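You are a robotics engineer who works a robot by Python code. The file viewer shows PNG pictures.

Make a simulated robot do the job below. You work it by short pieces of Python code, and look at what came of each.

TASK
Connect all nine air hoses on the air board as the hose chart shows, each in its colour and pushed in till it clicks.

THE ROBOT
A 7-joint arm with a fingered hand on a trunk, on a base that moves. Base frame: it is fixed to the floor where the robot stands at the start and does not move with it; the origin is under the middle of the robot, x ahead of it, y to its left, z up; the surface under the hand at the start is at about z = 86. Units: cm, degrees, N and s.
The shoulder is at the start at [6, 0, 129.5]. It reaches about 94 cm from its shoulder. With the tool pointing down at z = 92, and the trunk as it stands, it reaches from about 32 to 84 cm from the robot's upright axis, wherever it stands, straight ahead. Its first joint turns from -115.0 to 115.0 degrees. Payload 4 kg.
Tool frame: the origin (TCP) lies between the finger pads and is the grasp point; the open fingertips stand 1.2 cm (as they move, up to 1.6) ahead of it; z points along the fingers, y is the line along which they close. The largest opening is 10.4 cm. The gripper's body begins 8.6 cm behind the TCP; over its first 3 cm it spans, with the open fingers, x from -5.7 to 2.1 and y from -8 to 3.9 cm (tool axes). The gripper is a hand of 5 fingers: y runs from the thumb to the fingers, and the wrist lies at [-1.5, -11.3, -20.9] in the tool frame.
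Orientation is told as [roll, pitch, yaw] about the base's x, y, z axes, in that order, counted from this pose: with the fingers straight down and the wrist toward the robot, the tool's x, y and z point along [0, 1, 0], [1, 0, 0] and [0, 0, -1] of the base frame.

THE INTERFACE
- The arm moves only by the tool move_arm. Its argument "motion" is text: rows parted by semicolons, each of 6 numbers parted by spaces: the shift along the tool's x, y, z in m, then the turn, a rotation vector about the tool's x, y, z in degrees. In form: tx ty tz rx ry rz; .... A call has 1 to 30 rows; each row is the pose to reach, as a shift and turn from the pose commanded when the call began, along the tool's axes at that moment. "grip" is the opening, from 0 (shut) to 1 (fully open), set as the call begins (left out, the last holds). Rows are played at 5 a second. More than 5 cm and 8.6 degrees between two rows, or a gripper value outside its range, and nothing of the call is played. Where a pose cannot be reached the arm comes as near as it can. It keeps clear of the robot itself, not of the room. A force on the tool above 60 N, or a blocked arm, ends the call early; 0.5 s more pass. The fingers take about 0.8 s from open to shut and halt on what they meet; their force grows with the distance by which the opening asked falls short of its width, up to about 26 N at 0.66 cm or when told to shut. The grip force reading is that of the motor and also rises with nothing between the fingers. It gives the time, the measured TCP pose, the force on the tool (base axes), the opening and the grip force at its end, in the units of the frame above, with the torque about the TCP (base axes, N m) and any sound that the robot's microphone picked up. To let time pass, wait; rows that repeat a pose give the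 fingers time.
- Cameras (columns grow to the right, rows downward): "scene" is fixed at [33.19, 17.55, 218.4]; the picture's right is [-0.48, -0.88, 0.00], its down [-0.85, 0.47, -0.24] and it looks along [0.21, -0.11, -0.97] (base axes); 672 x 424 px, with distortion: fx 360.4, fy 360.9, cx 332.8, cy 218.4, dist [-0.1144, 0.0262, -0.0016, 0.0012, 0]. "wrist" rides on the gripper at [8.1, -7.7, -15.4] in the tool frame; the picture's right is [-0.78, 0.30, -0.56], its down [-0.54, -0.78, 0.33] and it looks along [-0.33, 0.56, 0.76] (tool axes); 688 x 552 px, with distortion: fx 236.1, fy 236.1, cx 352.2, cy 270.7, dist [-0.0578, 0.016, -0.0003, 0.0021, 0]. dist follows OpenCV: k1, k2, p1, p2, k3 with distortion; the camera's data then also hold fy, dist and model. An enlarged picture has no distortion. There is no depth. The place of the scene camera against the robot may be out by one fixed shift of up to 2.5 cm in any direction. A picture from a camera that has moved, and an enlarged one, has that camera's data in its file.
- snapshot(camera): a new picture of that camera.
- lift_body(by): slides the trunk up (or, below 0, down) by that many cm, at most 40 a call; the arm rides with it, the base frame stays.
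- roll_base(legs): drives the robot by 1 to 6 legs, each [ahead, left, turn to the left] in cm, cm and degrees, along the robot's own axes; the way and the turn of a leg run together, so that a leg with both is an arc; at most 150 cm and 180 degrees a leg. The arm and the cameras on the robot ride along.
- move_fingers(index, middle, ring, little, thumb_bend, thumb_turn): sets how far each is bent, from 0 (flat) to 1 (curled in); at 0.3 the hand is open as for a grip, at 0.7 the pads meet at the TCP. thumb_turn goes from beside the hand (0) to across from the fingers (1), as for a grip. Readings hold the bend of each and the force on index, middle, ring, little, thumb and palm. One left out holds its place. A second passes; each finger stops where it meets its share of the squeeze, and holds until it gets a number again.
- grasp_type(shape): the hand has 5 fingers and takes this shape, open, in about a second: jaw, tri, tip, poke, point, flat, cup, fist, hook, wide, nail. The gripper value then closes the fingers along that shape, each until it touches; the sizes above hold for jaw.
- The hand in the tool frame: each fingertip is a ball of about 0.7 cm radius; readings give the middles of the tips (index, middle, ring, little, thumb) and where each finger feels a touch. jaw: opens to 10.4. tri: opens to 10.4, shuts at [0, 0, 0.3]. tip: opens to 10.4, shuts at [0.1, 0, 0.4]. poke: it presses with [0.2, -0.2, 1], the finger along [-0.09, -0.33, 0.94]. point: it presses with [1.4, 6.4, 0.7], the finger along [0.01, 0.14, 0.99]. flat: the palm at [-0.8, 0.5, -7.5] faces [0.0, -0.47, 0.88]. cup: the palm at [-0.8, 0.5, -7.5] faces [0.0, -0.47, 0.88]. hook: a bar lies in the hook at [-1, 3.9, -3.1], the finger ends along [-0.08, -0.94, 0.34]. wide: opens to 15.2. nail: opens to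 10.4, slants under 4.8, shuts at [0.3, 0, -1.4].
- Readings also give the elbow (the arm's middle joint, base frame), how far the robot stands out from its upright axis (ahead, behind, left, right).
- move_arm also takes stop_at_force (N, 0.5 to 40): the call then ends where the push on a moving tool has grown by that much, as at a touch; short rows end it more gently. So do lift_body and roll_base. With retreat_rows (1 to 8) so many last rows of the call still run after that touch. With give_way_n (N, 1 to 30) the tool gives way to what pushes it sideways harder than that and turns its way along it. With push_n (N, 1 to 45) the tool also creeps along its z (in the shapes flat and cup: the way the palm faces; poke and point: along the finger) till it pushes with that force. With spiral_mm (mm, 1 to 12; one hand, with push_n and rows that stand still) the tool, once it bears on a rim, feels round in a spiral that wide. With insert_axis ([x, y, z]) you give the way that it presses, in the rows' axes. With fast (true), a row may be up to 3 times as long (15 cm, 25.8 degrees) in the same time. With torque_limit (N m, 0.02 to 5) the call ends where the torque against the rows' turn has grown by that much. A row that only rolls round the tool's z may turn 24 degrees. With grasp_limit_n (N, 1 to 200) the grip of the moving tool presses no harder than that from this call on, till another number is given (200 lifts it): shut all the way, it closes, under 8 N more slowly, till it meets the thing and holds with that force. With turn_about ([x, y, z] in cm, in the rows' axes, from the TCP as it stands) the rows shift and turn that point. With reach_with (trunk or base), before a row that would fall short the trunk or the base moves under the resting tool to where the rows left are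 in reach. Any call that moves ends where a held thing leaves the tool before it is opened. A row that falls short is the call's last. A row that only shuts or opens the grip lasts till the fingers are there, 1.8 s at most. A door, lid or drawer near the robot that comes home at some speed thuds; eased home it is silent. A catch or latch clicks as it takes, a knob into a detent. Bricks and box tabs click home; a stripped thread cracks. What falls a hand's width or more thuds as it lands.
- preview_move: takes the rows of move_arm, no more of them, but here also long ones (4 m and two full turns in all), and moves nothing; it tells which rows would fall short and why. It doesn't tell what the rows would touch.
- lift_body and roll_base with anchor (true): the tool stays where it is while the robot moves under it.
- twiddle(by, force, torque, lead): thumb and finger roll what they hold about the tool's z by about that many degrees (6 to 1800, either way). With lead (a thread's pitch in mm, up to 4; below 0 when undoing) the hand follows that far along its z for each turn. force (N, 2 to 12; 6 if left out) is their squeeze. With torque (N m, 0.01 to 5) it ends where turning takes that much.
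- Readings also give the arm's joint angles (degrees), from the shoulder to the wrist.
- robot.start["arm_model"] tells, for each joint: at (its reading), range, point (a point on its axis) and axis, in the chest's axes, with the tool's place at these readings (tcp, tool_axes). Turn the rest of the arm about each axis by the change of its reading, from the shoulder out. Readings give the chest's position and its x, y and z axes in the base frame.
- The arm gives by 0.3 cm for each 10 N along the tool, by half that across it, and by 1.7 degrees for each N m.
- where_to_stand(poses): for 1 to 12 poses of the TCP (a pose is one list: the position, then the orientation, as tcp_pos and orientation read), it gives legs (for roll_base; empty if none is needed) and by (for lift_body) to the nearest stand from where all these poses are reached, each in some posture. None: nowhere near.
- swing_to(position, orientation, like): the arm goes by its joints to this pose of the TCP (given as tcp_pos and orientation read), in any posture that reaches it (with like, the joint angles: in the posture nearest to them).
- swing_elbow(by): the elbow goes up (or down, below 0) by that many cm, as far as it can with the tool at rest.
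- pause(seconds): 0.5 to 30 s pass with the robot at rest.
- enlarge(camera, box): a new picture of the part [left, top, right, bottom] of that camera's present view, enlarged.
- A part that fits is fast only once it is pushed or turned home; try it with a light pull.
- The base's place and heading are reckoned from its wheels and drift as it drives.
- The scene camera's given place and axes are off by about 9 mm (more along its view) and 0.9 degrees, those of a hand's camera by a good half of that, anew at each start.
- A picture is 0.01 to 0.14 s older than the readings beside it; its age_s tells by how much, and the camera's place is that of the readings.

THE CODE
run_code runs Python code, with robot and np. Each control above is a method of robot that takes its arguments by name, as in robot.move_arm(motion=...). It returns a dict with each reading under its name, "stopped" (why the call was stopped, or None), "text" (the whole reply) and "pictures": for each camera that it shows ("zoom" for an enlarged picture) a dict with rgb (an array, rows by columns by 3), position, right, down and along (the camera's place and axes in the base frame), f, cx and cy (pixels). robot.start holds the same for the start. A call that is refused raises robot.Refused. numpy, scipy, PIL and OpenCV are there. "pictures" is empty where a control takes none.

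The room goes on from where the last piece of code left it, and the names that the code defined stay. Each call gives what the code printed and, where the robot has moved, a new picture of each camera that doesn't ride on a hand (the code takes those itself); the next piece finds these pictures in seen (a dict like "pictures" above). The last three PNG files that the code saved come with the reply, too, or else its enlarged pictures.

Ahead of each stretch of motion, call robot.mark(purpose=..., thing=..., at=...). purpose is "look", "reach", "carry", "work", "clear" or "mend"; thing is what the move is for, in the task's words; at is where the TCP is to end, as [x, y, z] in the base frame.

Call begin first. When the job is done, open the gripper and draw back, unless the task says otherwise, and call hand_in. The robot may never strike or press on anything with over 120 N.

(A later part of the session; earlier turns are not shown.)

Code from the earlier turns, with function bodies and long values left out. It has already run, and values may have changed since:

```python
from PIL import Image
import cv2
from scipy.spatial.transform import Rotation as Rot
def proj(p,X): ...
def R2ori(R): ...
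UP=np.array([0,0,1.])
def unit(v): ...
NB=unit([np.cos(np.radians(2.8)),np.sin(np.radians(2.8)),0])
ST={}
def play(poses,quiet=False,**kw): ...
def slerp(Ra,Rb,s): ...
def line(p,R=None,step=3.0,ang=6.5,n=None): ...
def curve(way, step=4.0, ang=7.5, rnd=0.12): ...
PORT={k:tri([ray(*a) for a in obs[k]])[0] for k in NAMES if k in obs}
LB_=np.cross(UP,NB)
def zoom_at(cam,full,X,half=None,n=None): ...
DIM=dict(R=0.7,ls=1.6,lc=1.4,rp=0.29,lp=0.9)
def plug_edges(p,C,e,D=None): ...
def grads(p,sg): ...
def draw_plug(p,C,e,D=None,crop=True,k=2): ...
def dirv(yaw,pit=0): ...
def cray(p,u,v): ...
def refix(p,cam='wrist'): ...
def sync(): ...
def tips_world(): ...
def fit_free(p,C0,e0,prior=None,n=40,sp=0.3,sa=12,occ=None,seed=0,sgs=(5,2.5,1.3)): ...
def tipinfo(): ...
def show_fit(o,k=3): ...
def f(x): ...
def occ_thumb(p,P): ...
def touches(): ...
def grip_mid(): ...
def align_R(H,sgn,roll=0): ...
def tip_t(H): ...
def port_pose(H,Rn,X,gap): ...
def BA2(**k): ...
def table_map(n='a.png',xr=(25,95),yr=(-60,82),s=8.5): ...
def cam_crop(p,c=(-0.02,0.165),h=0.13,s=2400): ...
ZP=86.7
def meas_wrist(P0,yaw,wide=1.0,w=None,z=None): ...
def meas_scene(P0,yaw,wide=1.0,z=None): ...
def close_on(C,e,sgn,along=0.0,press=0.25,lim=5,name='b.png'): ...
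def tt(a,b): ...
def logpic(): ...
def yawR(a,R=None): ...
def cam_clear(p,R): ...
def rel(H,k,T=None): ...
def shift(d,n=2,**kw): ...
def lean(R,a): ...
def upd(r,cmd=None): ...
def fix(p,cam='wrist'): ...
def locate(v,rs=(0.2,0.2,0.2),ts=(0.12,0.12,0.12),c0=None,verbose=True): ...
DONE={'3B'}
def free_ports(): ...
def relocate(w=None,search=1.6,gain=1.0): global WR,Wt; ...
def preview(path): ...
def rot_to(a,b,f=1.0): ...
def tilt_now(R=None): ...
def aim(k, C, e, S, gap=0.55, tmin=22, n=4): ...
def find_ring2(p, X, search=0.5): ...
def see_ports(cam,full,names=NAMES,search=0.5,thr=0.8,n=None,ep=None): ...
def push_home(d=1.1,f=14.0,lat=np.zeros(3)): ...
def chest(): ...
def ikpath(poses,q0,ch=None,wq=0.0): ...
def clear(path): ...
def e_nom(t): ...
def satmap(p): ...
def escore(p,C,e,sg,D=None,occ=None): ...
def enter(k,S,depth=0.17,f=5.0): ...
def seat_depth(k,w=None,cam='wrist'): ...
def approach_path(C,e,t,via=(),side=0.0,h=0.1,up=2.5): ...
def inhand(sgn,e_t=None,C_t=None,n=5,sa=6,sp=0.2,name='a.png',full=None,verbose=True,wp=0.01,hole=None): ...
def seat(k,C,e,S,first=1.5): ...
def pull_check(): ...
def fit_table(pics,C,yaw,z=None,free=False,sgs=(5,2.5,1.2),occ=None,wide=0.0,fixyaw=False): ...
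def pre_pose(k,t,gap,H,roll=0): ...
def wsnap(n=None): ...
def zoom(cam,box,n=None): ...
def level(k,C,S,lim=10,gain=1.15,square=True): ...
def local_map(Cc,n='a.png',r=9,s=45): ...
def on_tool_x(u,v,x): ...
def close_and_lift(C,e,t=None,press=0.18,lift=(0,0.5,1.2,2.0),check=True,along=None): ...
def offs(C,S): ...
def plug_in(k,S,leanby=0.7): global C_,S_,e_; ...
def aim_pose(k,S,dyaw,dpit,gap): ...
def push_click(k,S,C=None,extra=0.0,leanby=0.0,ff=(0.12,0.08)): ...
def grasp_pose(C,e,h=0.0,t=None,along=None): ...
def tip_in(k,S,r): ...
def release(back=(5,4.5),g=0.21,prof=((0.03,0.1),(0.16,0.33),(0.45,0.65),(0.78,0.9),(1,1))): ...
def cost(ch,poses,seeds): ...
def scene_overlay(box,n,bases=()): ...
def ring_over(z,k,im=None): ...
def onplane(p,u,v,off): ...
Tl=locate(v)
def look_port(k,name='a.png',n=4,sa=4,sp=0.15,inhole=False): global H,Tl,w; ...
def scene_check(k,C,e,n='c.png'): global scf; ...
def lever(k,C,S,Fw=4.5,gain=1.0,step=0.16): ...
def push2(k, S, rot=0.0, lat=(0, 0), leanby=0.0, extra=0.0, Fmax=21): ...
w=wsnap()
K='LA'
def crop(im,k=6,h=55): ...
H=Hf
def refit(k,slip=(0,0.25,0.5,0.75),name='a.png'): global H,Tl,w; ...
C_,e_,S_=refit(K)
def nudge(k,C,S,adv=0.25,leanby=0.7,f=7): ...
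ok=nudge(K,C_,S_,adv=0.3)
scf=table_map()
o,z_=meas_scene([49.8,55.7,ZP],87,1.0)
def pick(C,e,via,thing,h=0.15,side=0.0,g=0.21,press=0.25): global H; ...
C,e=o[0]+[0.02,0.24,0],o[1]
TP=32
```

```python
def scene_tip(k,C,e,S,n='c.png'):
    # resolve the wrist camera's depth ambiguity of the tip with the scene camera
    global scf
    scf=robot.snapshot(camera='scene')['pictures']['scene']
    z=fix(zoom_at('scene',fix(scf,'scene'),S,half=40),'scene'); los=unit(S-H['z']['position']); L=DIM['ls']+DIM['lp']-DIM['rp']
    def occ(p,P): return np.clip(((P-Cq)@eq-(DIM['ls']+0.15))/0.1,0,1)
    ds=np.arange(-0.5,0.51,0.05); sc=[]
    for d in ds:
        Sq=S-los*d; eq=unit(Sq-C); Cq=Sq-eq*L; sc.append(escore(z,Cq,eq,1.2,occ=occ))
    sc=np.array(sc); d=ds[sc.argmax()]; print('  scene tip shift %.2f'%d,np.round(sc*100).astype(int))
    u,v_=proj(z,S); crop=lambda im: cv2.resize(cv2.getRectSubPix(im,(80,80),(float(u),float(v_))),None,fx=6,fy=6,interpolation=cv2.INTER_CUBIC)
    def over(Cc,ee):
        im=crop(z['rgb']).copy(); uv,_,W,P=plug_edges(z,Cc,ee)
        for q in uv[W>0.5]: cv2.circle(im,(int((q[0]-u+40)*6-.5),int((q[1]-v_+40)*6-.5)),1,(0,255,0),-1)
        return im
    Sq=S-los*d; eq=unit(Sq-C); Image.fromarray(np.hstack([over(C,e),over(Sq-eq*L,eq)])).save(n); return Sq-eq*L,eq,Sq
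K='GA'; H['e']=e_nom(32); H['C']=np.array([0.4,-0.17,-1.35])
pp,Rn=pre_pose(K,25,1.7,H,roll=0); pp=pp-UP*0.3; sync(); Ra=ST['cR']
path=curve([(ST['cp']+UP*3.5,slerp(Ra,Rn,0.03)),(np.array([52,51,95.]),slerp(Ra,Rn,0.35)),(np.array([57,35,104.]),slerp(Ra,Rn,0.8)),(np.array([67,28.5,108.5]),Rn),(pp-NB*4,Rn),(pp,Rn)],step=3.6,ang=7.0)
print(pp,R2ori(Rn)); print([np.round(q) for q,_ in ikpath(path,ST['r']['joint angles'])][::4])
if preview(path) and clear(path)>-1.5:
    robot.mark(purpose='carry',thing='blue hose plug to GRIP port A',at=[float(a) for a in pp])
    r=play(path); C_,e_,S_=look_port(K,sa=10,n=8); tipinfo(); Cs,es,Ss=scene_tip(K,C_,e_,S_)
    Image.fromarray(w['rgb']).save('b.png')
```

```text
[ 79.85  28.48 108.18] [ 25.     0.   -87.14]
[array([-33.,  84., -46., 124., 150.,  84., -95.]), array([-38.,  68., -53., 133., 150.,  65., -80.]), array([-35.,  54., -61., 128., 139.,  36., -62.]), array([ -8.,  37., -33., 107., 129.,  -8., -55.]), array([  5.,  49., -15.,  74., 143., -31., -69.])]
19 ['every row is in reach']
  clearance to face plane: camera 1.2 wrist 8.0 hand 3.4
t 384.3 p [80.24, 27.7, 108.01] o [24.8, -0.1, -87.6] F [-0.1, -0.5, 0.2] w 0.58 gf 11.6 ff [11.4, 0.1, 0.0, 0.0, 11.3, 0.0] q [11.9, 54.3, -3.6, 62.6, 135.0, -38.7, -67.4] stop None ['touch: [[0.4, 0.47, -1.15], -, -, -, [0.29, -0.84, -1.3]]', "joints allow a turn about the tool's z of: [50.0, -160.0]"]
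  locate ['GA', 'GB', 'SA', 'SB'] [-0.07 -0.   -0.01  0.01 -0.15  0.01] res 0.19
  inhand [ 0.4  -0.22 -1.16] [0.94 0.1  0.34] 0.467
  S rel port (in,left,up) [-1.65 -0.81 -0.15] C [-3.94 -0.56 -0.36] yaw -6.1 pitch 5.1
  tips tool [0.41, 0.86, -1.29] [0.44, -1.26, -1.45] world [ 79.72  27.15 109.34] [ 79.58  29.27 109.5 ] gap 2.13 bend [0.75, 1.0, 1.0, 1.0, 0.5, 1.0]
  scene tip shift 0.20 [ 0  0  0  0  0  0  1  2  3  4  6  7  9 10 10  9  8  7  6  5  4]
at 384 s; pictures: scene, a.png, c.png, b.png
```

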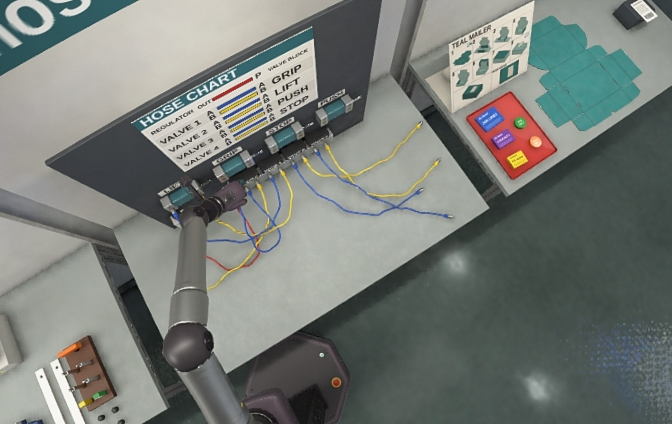

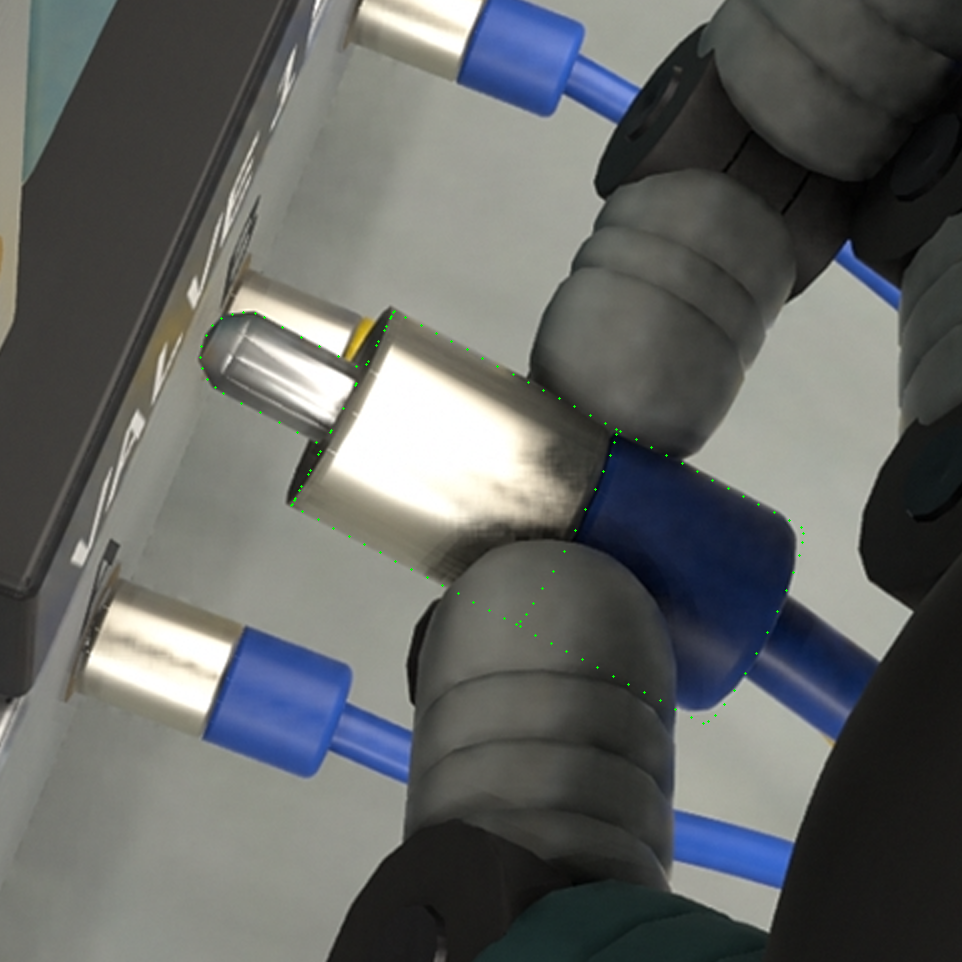

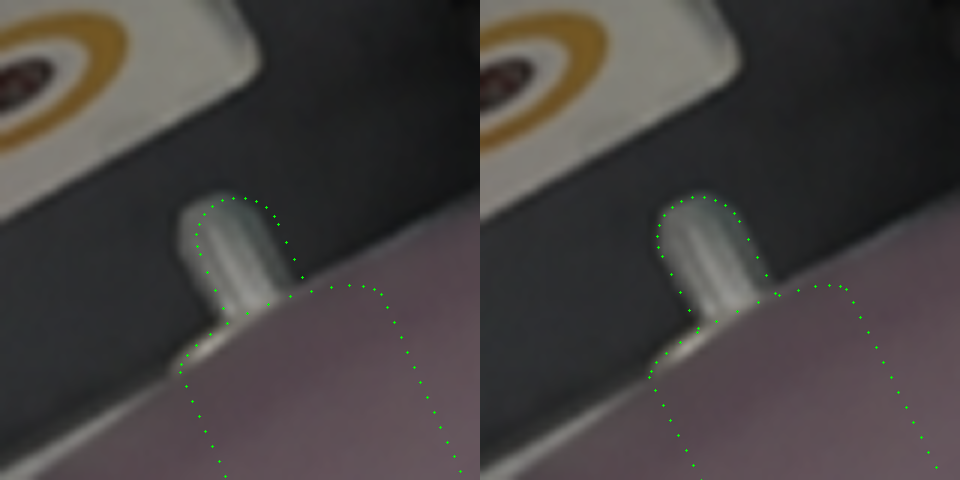

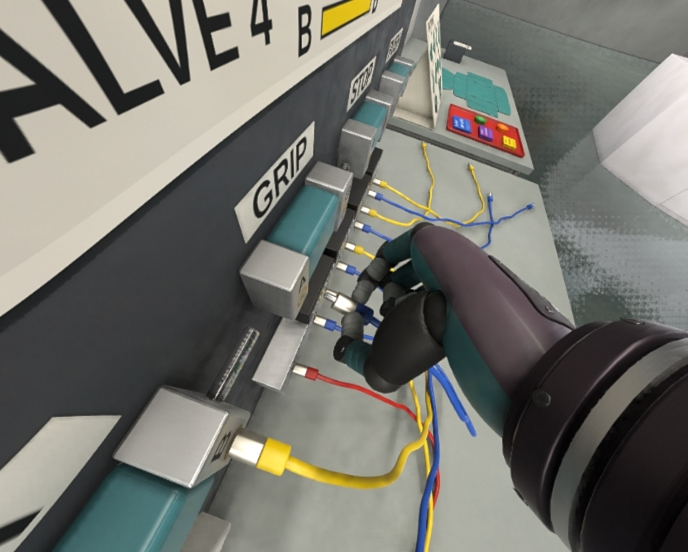

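```python
Sm=S_+(Ss-S_)*0.8; em=unit(Sm-C_); best=None
for dy,dp in((3,4),(3,5),(3,6),(3,7)):
    p,R,Q=aim_pose(K,Sm,dy,dp,-0.72); ee=Q@em; print(dy,dp,round(tilt_now(R),1),'yaw %.1f pitch %.1f'%(np.degrees(np.arctan2(ee@LB_,ee@NB)),np.degrees(np.arcsin(ee[2])))); c=clear([(p,R)])
    if c>-2.6 or best is None: best=(dy,dp)
print(best)
p,R,Q=aim_pose(K,Sm,*best,0.8); sync()
robot.mark(purpose='work',thing='push blue plug into GRIP port A',at=[float(a) for a in p+NB*1.5])
r=play(line(p,R,n=3)); C_,e_,S_=look_port(K,n=8); Cs,es,Ss=scene_tip(K,C_,e_,S_)
```

```text
3 4 20.9 yaw -1.4 pitch 4.7
  clearance to face plane: camera -2.0 wrist 4.9 hand 0.8
3 5 19.9 yaw -1.4 pitch 3.7
  clearance to face plane: camera -2.3 wrist 4.6 hand 0.8
3 6 18.9 yaw -1.4 pitch 2.7
  clearance to face plane: camera -2.6 wrist 4.3 hand 0.8
3 7 17.9 yaw -1.4 pitch 1.7
  clearance to face plane: camera -2.9 wrist 4.0 hand 0.8
(3, 5)
t 385.5 p [80.94, 28.56, 108.17] o [19.9, 0.1, -84.5] F [-0.3, -0.4, 0.3] w 0.58 gf 11.2 ff [11.3, 0.0, 0.1, 0.1, 11.4, 0.0] q [13.2, 56.4, 0.3, 56.9, 136.5, -44.7, -76.3] stop None ['touch: [[0.41, 0.5, -1.19], -, -, -, [0.35, -0.86, -1.34]]', "joints allow a turn about the tool's z of: [40.0, -70.0]"]
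  (no ring seen; last correction kept)
  inhand [ 0.44 -0.22 -1.16] [0.97 0.06 0.25] 0.469
  S rel port (in,left,up) [-0.68  0.14  0.03] C [-2.98  0.15 -0.19] yaw -0.4 pitch 5.3
  scene tip shift -0.05 [0 0 0 1 1 1 1 1 1 1 1 1 1 1 1 0 0 0 0 0 0]
at 386 s; pictures: scene, a.png, c.png
```

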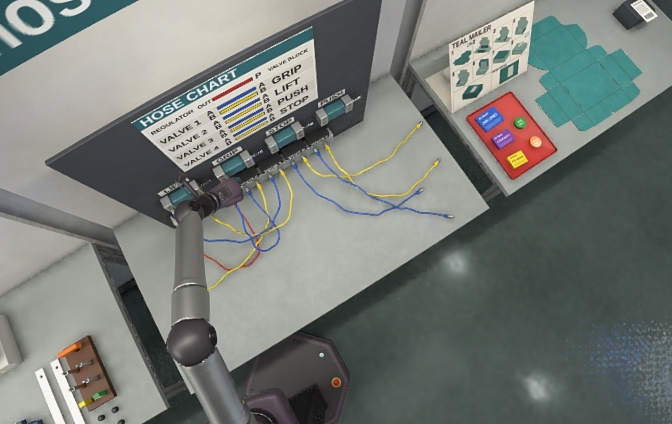

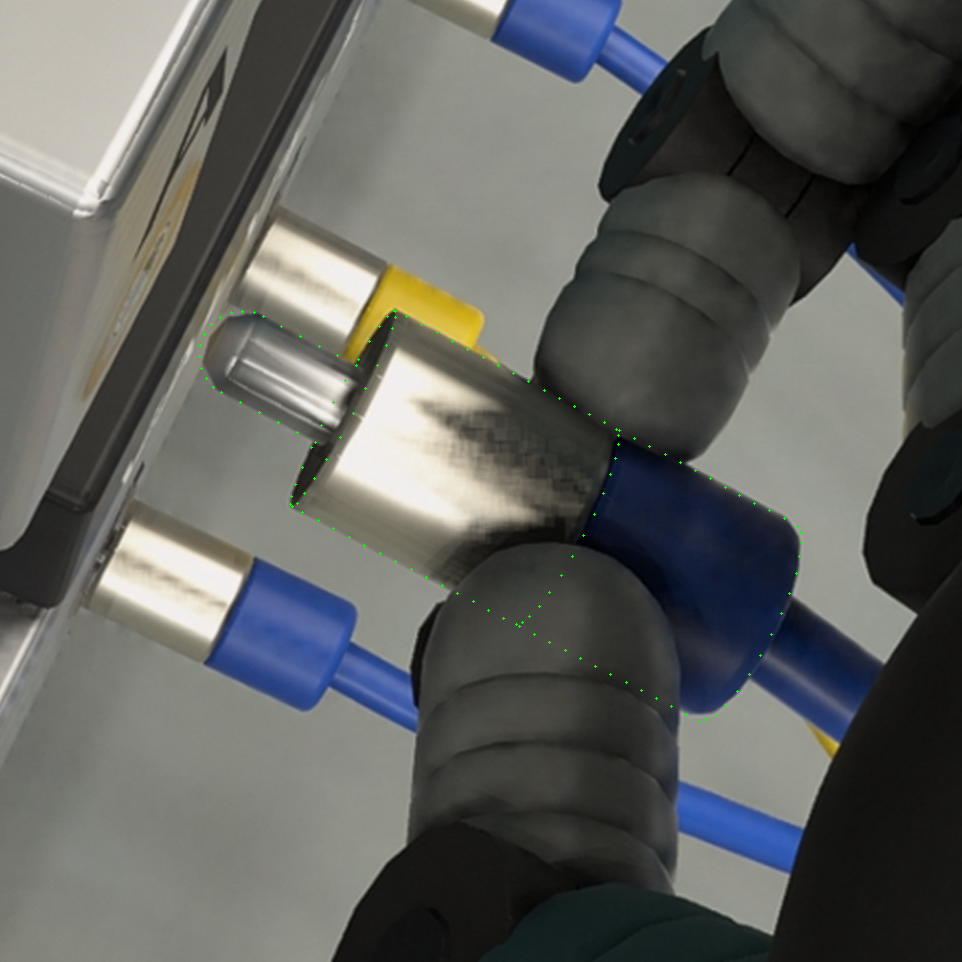

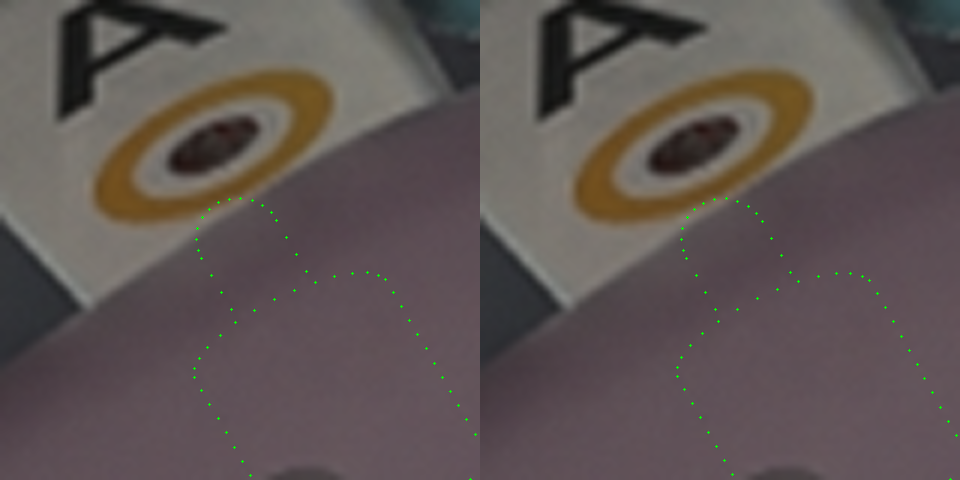

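```python
r=enter(K,S_); C_,e_,S_=look_port(K,inhole=True,n=6)
if tip_in(K,S_,r) and offs(C_,S_)<0.38:
    off=S_-C_; ok=push2(K,S_,rot=0.0,lat=(off@LB_+0.2,off[2]+0.05),leanby=0.7); print('snap',ok)
    if ok: r=pull_check()
```

```text
t 387.2 p [81.61, 28.42, 108.04] o [19.9, 0.1, -84.5] F [-2.7, 0.0, -1.5] w 0.63 gf 23.1 ff [14.9, 0.0, 0.0, 0.0, 14.8, 0.1] q [13.5, 57.9, 0.9, 54.1, 136.7, -45.9, -77.3] stop None ['touch: [[0.16, 0.46, -0.98], -, -, -, [0.34, -0.83, -1.24]]', "joints allow a turn about the tool's z of: [30.0, -70.0]"]
  (no ring seen; last correction kept)
  inhand [ 0.4  -0.22 -1.15] [0.99 0.04 0.17] 0.359
  S rel port (in,left,up) [ 0.01 -0.14  0.04] C [-2.27 -0.17 -0.37] yaw 0.8 pitch 10.2
  tip in: False
at 388 s; pictures: scene, a.png
```

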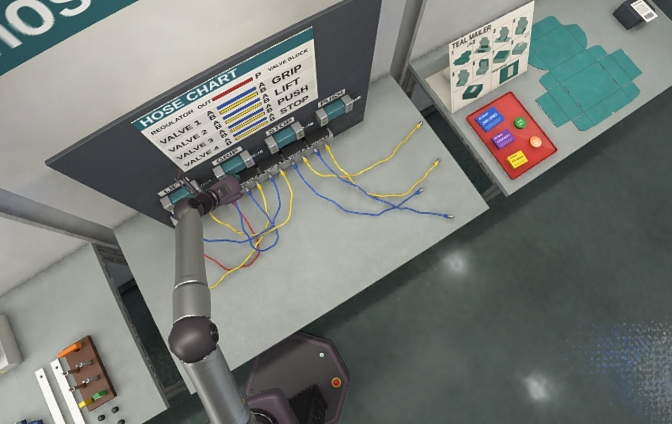

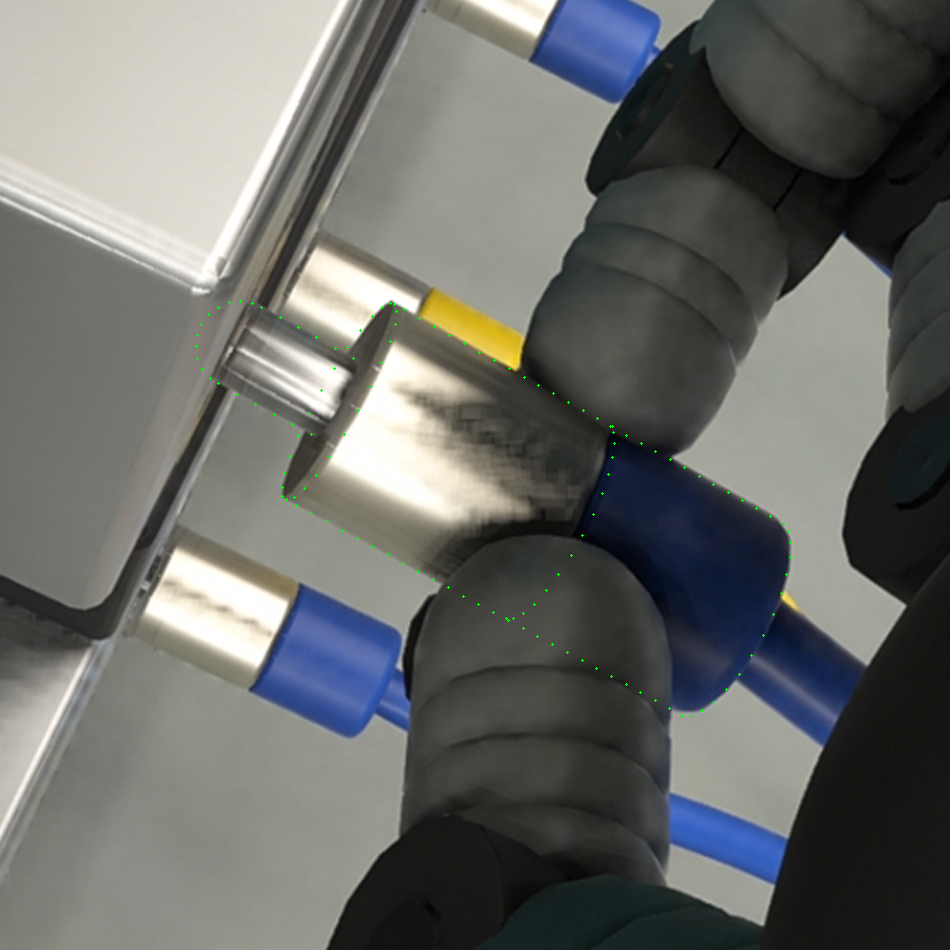

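```python
def push3(k,S,rot=0.0,lat=(0,0),ff=(0.2,0.04),leanby=0.0,extra=0.0,Fmax=21):
    # level first (rot about the tip, lat=(left,up)) under a light push, then press in with the feed ff
    F=-np.array(ST['r']['contact_force'])@NB; d0=(S-PORT[k])@NB; d=(0.72-d0)+0.15+0.05*(16-F)+extra
    p0=ST['cp'].copy(); Ra=ST['cR'].copy(); piv=grip_mid(); Sx=Tl[0].T@(S-Tl[1])+(ST['cp']-ST['p']); ps=[]
    m=int(np.ceil(np.hypot(*lat)/0.15)); a0=max(0,-d0)+0.06*m+0.04; n=int(np.ceil((d-a0)/0.17)); lv=LB_*lat[0]+UP*lat[1]; fv=LB_*ff[0]+UP*ff[1]
    for i in range(1,m+n+1):
        s=min(1,i/max(m,1)); j=max(0,i-m)/n
        Q=Rot.from_rotvec(LB_*np.radians(rot*s)).as_matrix(); pw=Sx+Q@(p0+Ra@piv-Sx)
        R=lean(Q@Ra,leanby*min(1,max(0,2*j-0.8))); ps.append((pw+NB*(a0*min(1,(i+1)/(m+1))+(d-a0)*j)+lv*s+fv*min(1,1.3*j)-R@piv,R))
    r=play(ps,stop_at_force=max(8,Fmax-F)); snap='snap' in r['text']
    w=wsnap(); zoom_at('wrist',fix(w),PORT[k]-NB*1.5,n='b.png'); clear([(ST['p'],ST['R'])]); tipinfo()
    return snap
ok=push3(K,S_,rot=1.0,lat=(0.03,0.38),leanby=0.5); print('snap',ok)
if ok: r=pull_check()
```

```text
t 390.2 p [82.73, 28.47, 108.33] o [19.1, 0.1, -85.0] F [-13.0, -1.8, -2.2] w 0.57 gf 26.2 ff [25.2, 0.0, 0.0, 0.0, 22.2, 0.0] q [13.4, 60.5, 2.0, 48.6, 137.2, -49.5, -79.2] stop None ['touch: [[0.28, 0.5, -0.97], -, -, -, [0.08, -0.88, -1.24]]', "joints allow a turn about the tool's z of: [30.0, -80.0]", 'heard: snap']
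  clearance to face plane: camera -2.8 wrist 4.1 hand 0.6
  tips tool [0.37, 0.94, -1.34] [0.11, -1.27, -1.42] world [ 82.25  27.65 109.79] [ 81.78  29.83 109.78] gap 2.23 bend [0.75, 1.0, 1.0, 1.0, 0.5, 1.0]
snap True
t 391.2 p [82.58, 28.56, 108.27] o [19.5, 0.2, -84.8] F [2.2, -2.8, -2.0] w 0.59 gf 26.6 ff [33.0, 0.1, 0.0, 0.0, 21.3, 0.0] q [13.5, 59.2, 2.0, 50.7, 136.8, -48.2, -78.4] stop None ['touch: [[0.25, 0.6, -0.9], -, -, -, [0.21, -0.86, -1.23]]', "joints allow a turn about the tool's z of: [30.0, -80.0]"]
at 391 s; pictures: scene, b.png
```

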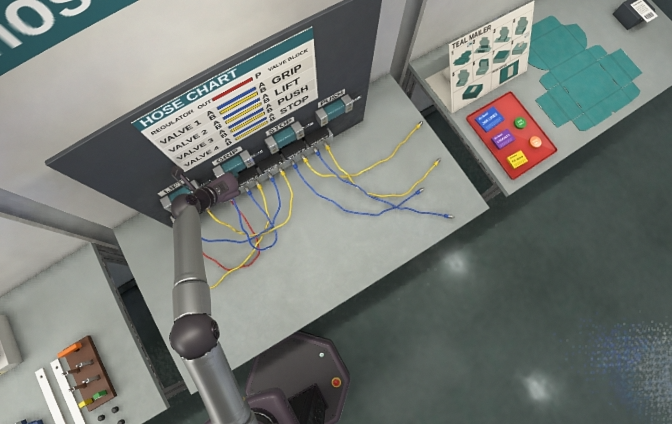

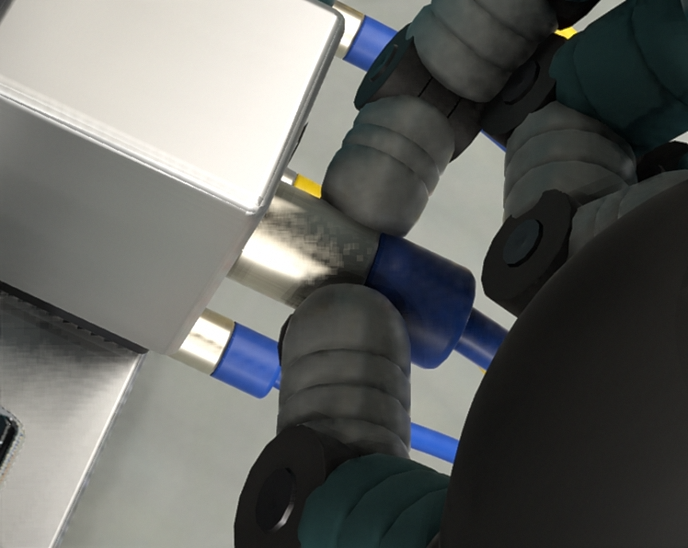

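```python
DONE.add(K)
robot.mark(purpose='clear',thing='blue plug in GRIP port A',at=[float(a) for a in ST['p']-NB*7+UP*4])
r=release(back=(7,4.0),prof=((0.03,0.1),(0.13,0.33),(0.36,0.65),(0.62,0.88),(0.85,0.98),(1,1))); scf=table_map()
Image.fromarray(seat_depth(K,cam='scene')).save('b.png'); w=wsnap('c.png')
```

```text
t 393.2 p [75.43, 28.3, 112.34] o [19.5, 0.1, -84.8] F [0.1, 0.3, -0.4] w 2.27 gf 0.1 ff [0.1, 0.0, 0.0, 0.0, 0.1, 0.0] q [14.6, 44.7, 0.1, 70.6, 135.7, -42.7, -75.8] stop None ["joints allow a turn about the tool's z of: [70.0, -80.0]"]
  GA scene gap 0.00 side 0.05 score 0.54
at 393 s; pictures: scene, a.png, b.png, c.png
```

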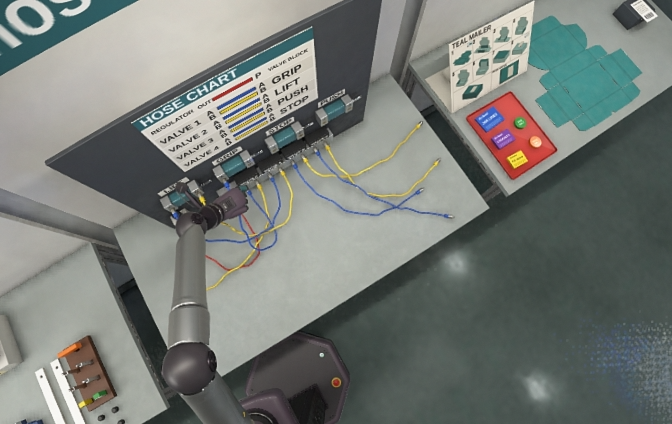

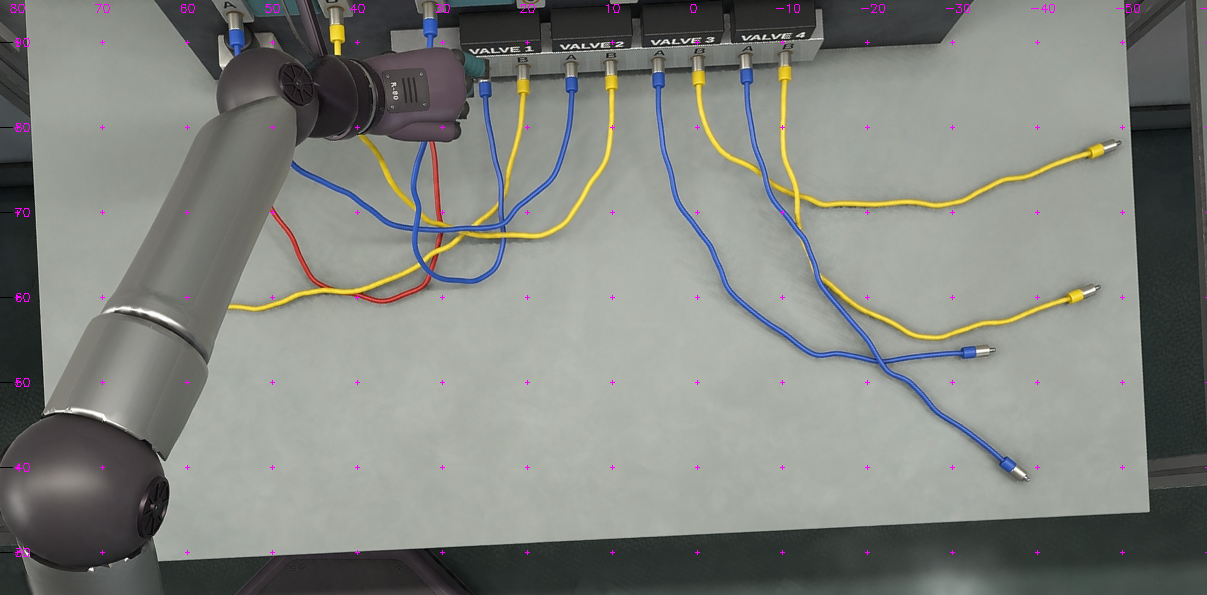

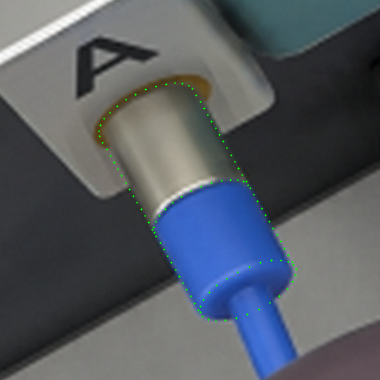

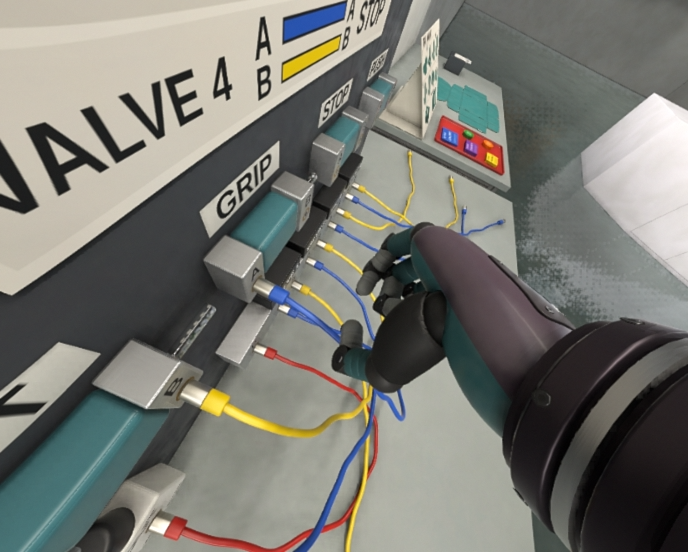

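```python
C,e=np.array([58.67,64.05,ZP]),dirv(88.5); TP=33; ROLL=0
pick(C,e,[((64,36,111),0.25),((58,54,101),0.7)],'free end of the yellow hose from valve 1 port B')
```

```text
16 ['every row is in reach']
t 397.4 p [58.86, 64.24, 85.99] o [32.9, 0.3, -1.4] F [0.2, -0.8, -0.2] w 2.27 gf 0.1 ff [0.0, 0.1, 0.0, 0.0, 0.1, 0.1] q [-18.8, 67.3, -22.5, 109.2, 139.6, 54.8, -106.9] stop None ["joints allow a turn about the tool's z of: [350.0, -120.0]"]
err 0.4478346834273068
  seen [58.6  63.74 86.7 ] 89.2 0.58 expected [58.67 64.05 86.7 ] 88.5
t 399.2 p [59.31, 63.65, 85.49] o [32.9, 0.2, -1.4] F [1.3, 0.9, 3.3] w 0.87 gf 6.3 ff [7.7, 0.0, 0.1, 0.0, 6.2, 0.0] q [-18.0, 68.2, -22.6, 108.0, 139.1, 55.0, -106.7] stop None ['mean force: [0.35, 1.16, 2.84]', 'touch: [[0.21, 0.6, -1.17], -, -, -, [0.23, -0.8, -1.38]]', "joints allow a turn about the tool's z of: [360.0, -120.0]"]
  tips tool [0.44, 0.94, -1.3] [0.22, -1.31, -1.52] world [59.85 63.38 86.82] [57.59 63.13 86.89] gap 2.27 bend [0.74, 0.99, 1.0, 1.0, 0.5, 1.0]
t 400.0 p [59.3, 63.65, 85.49] o [32.9, 0.2, -1.4] F [0.3, 0.7, 4.2] w 0.74 gf 25.9 ff [23.9, 0.1, 0.0, 0.1, 22.5, 0.0] q [-18.0, 68.3, -22.6, 108.1, 139.1, 55.0, -106.7] stop None ['mean force: [0.3, 0.92, 2.85]', 'touch: [[0.36, 0.61, -1.15], -, -, -, [0.34, -0.82, -1.36]]', "joints allow a turn about the tool's z of: [360.0, -120.0]"]
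  tips tool [0.44, 0.94, -1.3] [0.26, -1.29, -1.62] world [59.84 63.38 86.82] [57.6  63.11 87.  ] gap 2.26 bend [0.75, 1.0, 1.0, 1.0, 0.5, 1.0]
  C [58.68 63.6  86.82] yaw 91.7 pitch -2.5 score 0.416 tool [ 0.53 -0.2  -1.26] [ 0.81 -0.05  0.58]
at 400 s; pictures: scene, c.png, a.png
```

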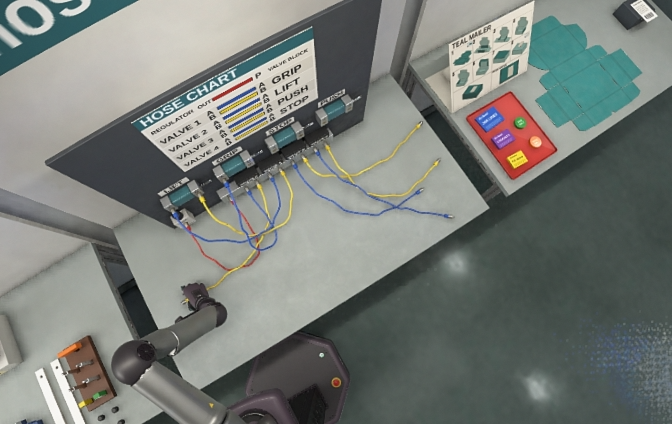

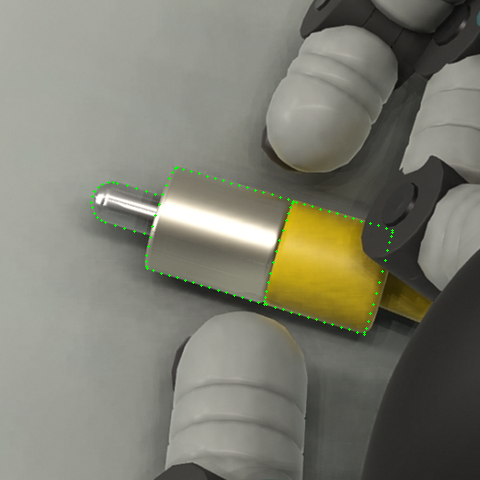

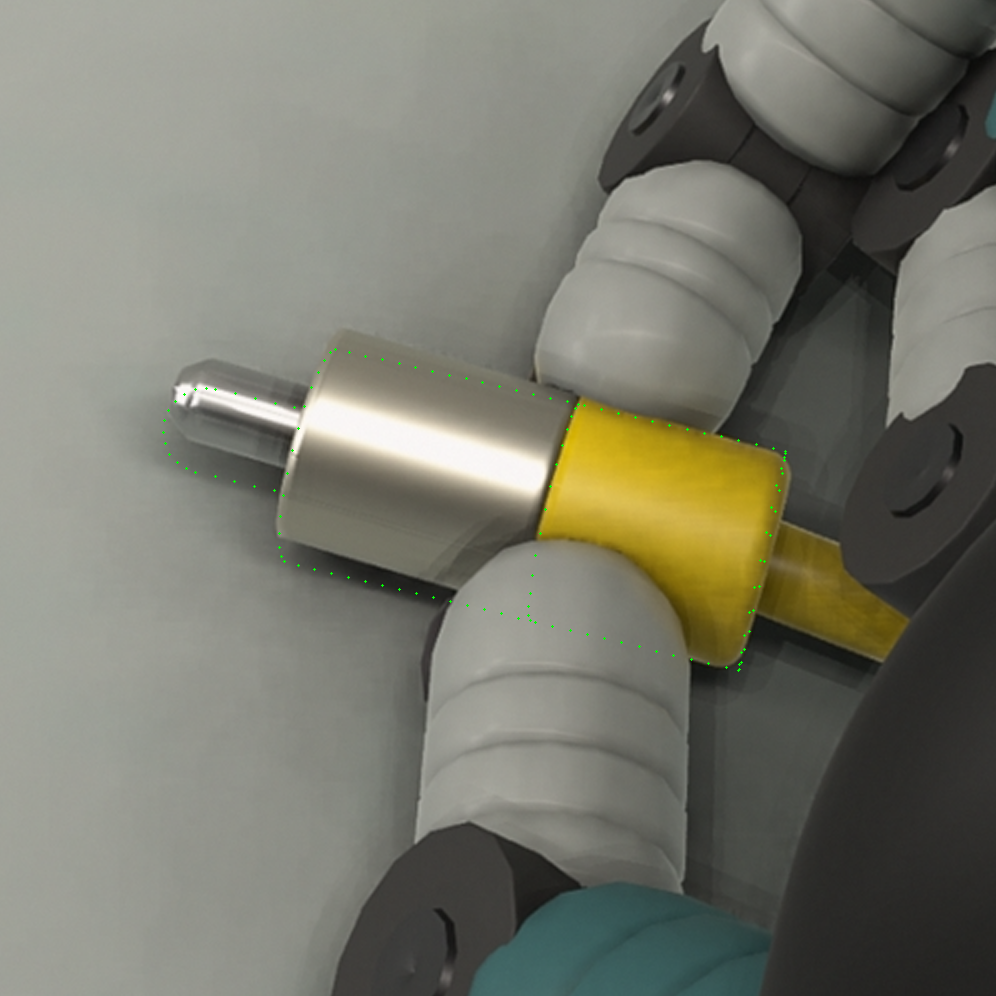

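```python
K='GB'; H['e']=e_nom(33); H['C']=np.array([0.53,-0.18,-1.22])
pp,Rn=pre_pose(K,24,1.7,H,roll=0); Rn=Rot.from_rotvec(UP*np.radians(2)).as_matrix()@Rn; pp=pp-UP*0.45; sync(); Ra=ST['cR']
path=curve([(ST['cp']+UP*3.2+[-0.5,-0.5,0],slerp(Ra,Rn,0.03)),(np.array([55,54,93.]),slerp(Ra,Rn,0.25)),(np.array([53,35,100.]),slerp(Ra,Rn,0.62)),(np.array([60,21,106.]),slerp(Ra,Rn,0.92)),(np.array([70,18.3,108.]),Rn),(pp-NB*4,Rn),(pp,Rn)],step=3.6,ang=7.0)
print(pp,R2ori(Rn)); print([np.round(q) for q,_ in ikpath(path,ST['r']['joint angles'])][::4]); preview(path+[(pp+NB*2.6,lean(Rn,-5))])
if preview(path) and clear(path)>-1.5:
    robot.mark(purpose='carry',thing='yellow hose plug to GRIP port B',at=[float(a) for a in pp])
    r=play(path); C_,e_,S_=look_port(K,sa=10,n=8); tipinfo(); Cs,es,Ss=scene_tip(K,C_,e_,S_)
    Image.fromarray(w['rgb']).save('b.png')
```

```text
[ 80.16  18.69 108.17] [ 24.     0.   -85.14]
[array([ -18.,   66.,  -23.,  110.,  139.,   54., -106.]), array([ -16.,   53.,  -30.,  126.,  145.,   51., -103.]), array([ -7.,  44., -37., 128., 142.,  41., -94.]), array([  2.,  38., -36., 116., 135.,  18., -79.]), array([ 19.,  41., -14.,  90., 137., -14., -77.]), array([ 21.,  58.,  -4.,  55., 145., -35., -85.])]
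23 ['every row is in reach']
22 ['every row is in reach']
  clearance to face plane: camera 1.4 wrist 8.2 hand 3.4
t 405.1 p [80.03, 18.21, 107.84] o [24.6, 0.2, -85.5] F [0.5, -1.1, 0.3] w 0.68 gf 11.8 ff [10.6, 0.1, 0.0, 0.1, 10.7, 0.0] q [23.3, 59.4, 1.1, 52.8, 139.2, -36.7, -82.8] stop None ['touch: [[0.36, 0.48, -1.29], -, -, -, [0.34, -0.73, -1.42]]', "joints allow a turn about the tool's z of: [30.0, -60.0]"]
  locate ['GB', 'SA', 'SB', 'PA'] [-0.15  0.    0.11 -0.03 -0.1  -0.07] res 0.39
  inhand [ 0.63 -0.15 -1.16] [0.91 0.07 0.4 ] 0.494
  S rel port (in,left,up) [-1.89 -0.54 -0.43] C [-4.2  -0.44 -0.47] yaw -2.3 pitch 0.9
  tips tool [0.25, 0.99, -1.26] [0.32, -1.24, -1.54] world [ 79.68  17.35 109.12] [ 79.45  19.56 109.41] gap 2.25 bend [0.75, 1.0, 1.0, 1.0, 0.5, 1.0]
  scene tip shift 0.05 [-1 -1  0  1  2  3  4  5  7  8  9  9  9  8  7  6  5  4  3  2  2]
at 406 s; pictures: scene, a.png, c.png, b.png
```

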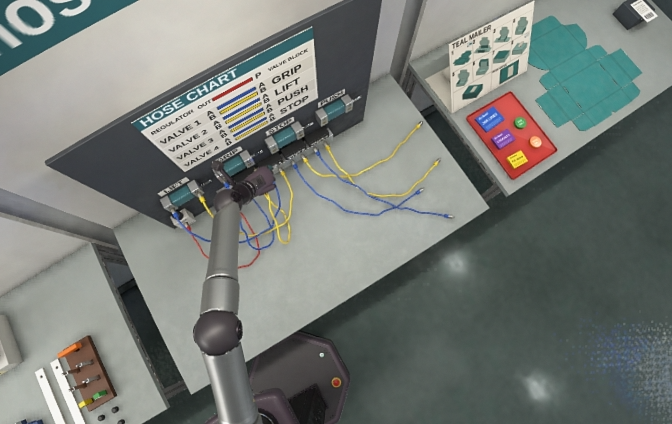

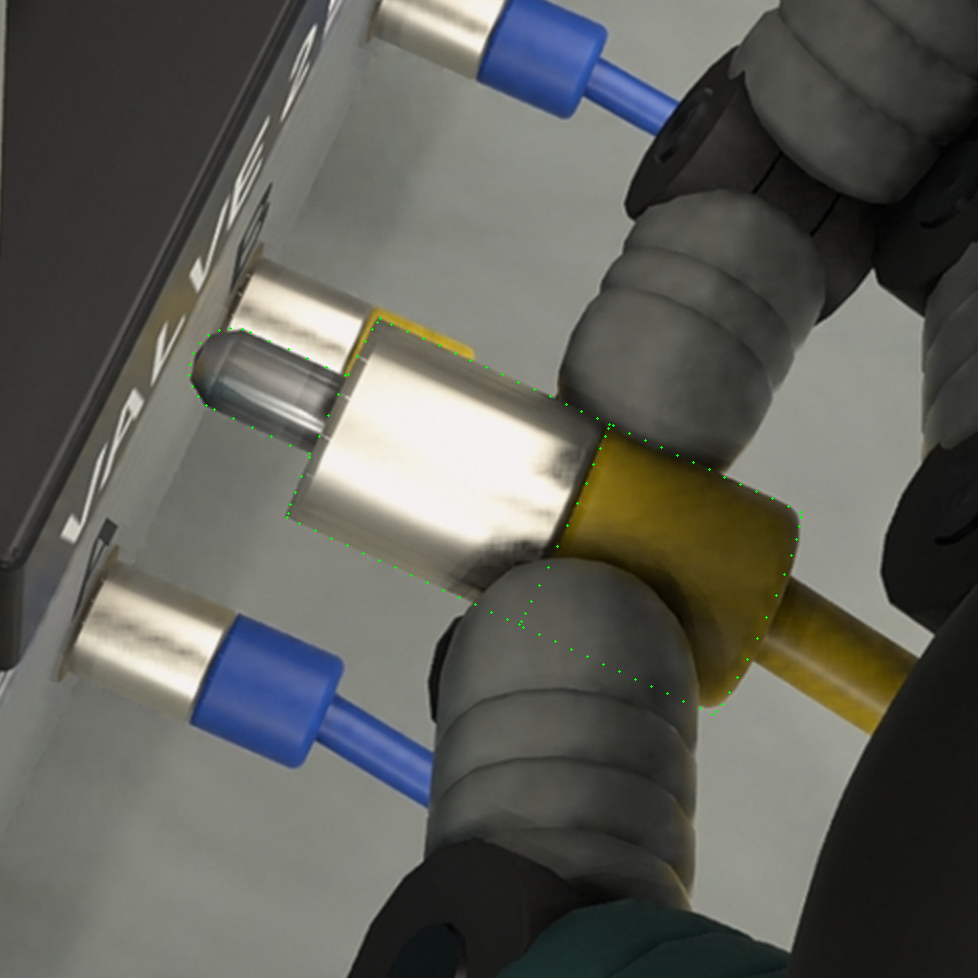

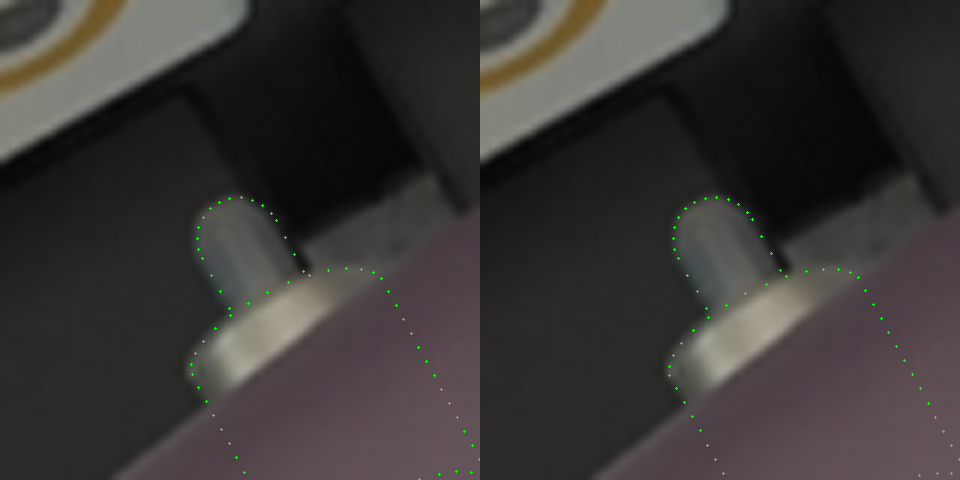

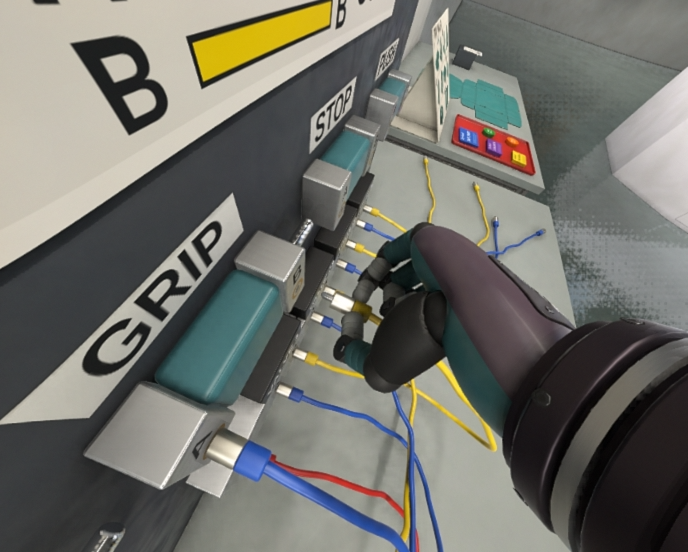

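```python
Sm=S_+(Ss-S_)*0.8
p,R,Q=aim_pose(K,Sm,0.5,3.0,0.75); sync()
robot.mark(purpose='work',thing='push yellow plug into GRIP port B',at=[float(a) for a in p+NB*1.5])
r=play(line(p,R,n=3)); C_,e_,S_=look_port(K,n=8)
ep=Q@unit(Sm-(Cs+C_*0)); print('expected pitch',np.degrees(np.arcsin(ep[2])))
d=S_-PORT[K]
if np.linalg.norm(d-NB*(d@NB))<0.35 and abs(np.degrees(np.arcsin(e_[2])-np.arcsin(ep[2])))<2.5 and H['s']>0.33:
    r=enter(K,S_); C_,e_,S_=look_port(K,inhole=True,n=6); tip_in(K,S_,r)
```

```text
t 407.4 p [81.19, 18.99, 108.39] o [21.3, 0.4, -85.1] F [0.4, 0.2, -0.6] w 0.68 gf 11.7 ff [10.6, 0.1, 0.0, 0.0, 10.6, 0.0] q [22.8, 61.9, 3.3, 45.9, 140.1, -43.7, -87.5] stop None ['touch: [[0.42, 0.43, -1.36], -, -, -, [0.32, -0.82, -1.42]]', "joints allow a turn about the tool's z of: [20.0, -70.0]"]
  locate ['GB', 'SA'] [ 0.13  0.02  0.02  0.11 -0.25 -0.05] res 0.21
  inhand [ 0.64 -0.16 -1.18] [0.92 0.07 0.39] 0.471
  S rel port (in,left,up) [-0.67  0.05 -0.04] C [-2.98  0.12  0.04] yaw -1.7 pitch -1.8
expected pitch -1.2251327222939346
t 409.1 p [81.97, 18.77, 108.62] o [21.3, 0.4, -85.2] F [-2.0, -2.0, -0.3] w 0.65 gf 20.9 ff [17.9, 0.0, 0.1, 0.0, 15.9, 0.0] q [22.7, 63.6, 4.0, 42.4, 140.3, -45.6, -88.5] stop None ['touch: [[0.43, 0.61, -1.1], -, -, -, [0.35, -0.67, -1.28]]', "joints allow a turn about the tool's z of: [20.0, -70.0]"]
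  (no ring seen; last correction kept)
  inhand [ 0.53 -0.09 -1.12] [0.9  0.04 0.44] 0.311
  S rel port (in,left,up) [ 0.14 -0.17  0.07] C [-2.17 -0.16  0.27] yaw -0.2 pitch -5.0
  tip in: False
at 409 s; pictures: scene, a.png
```

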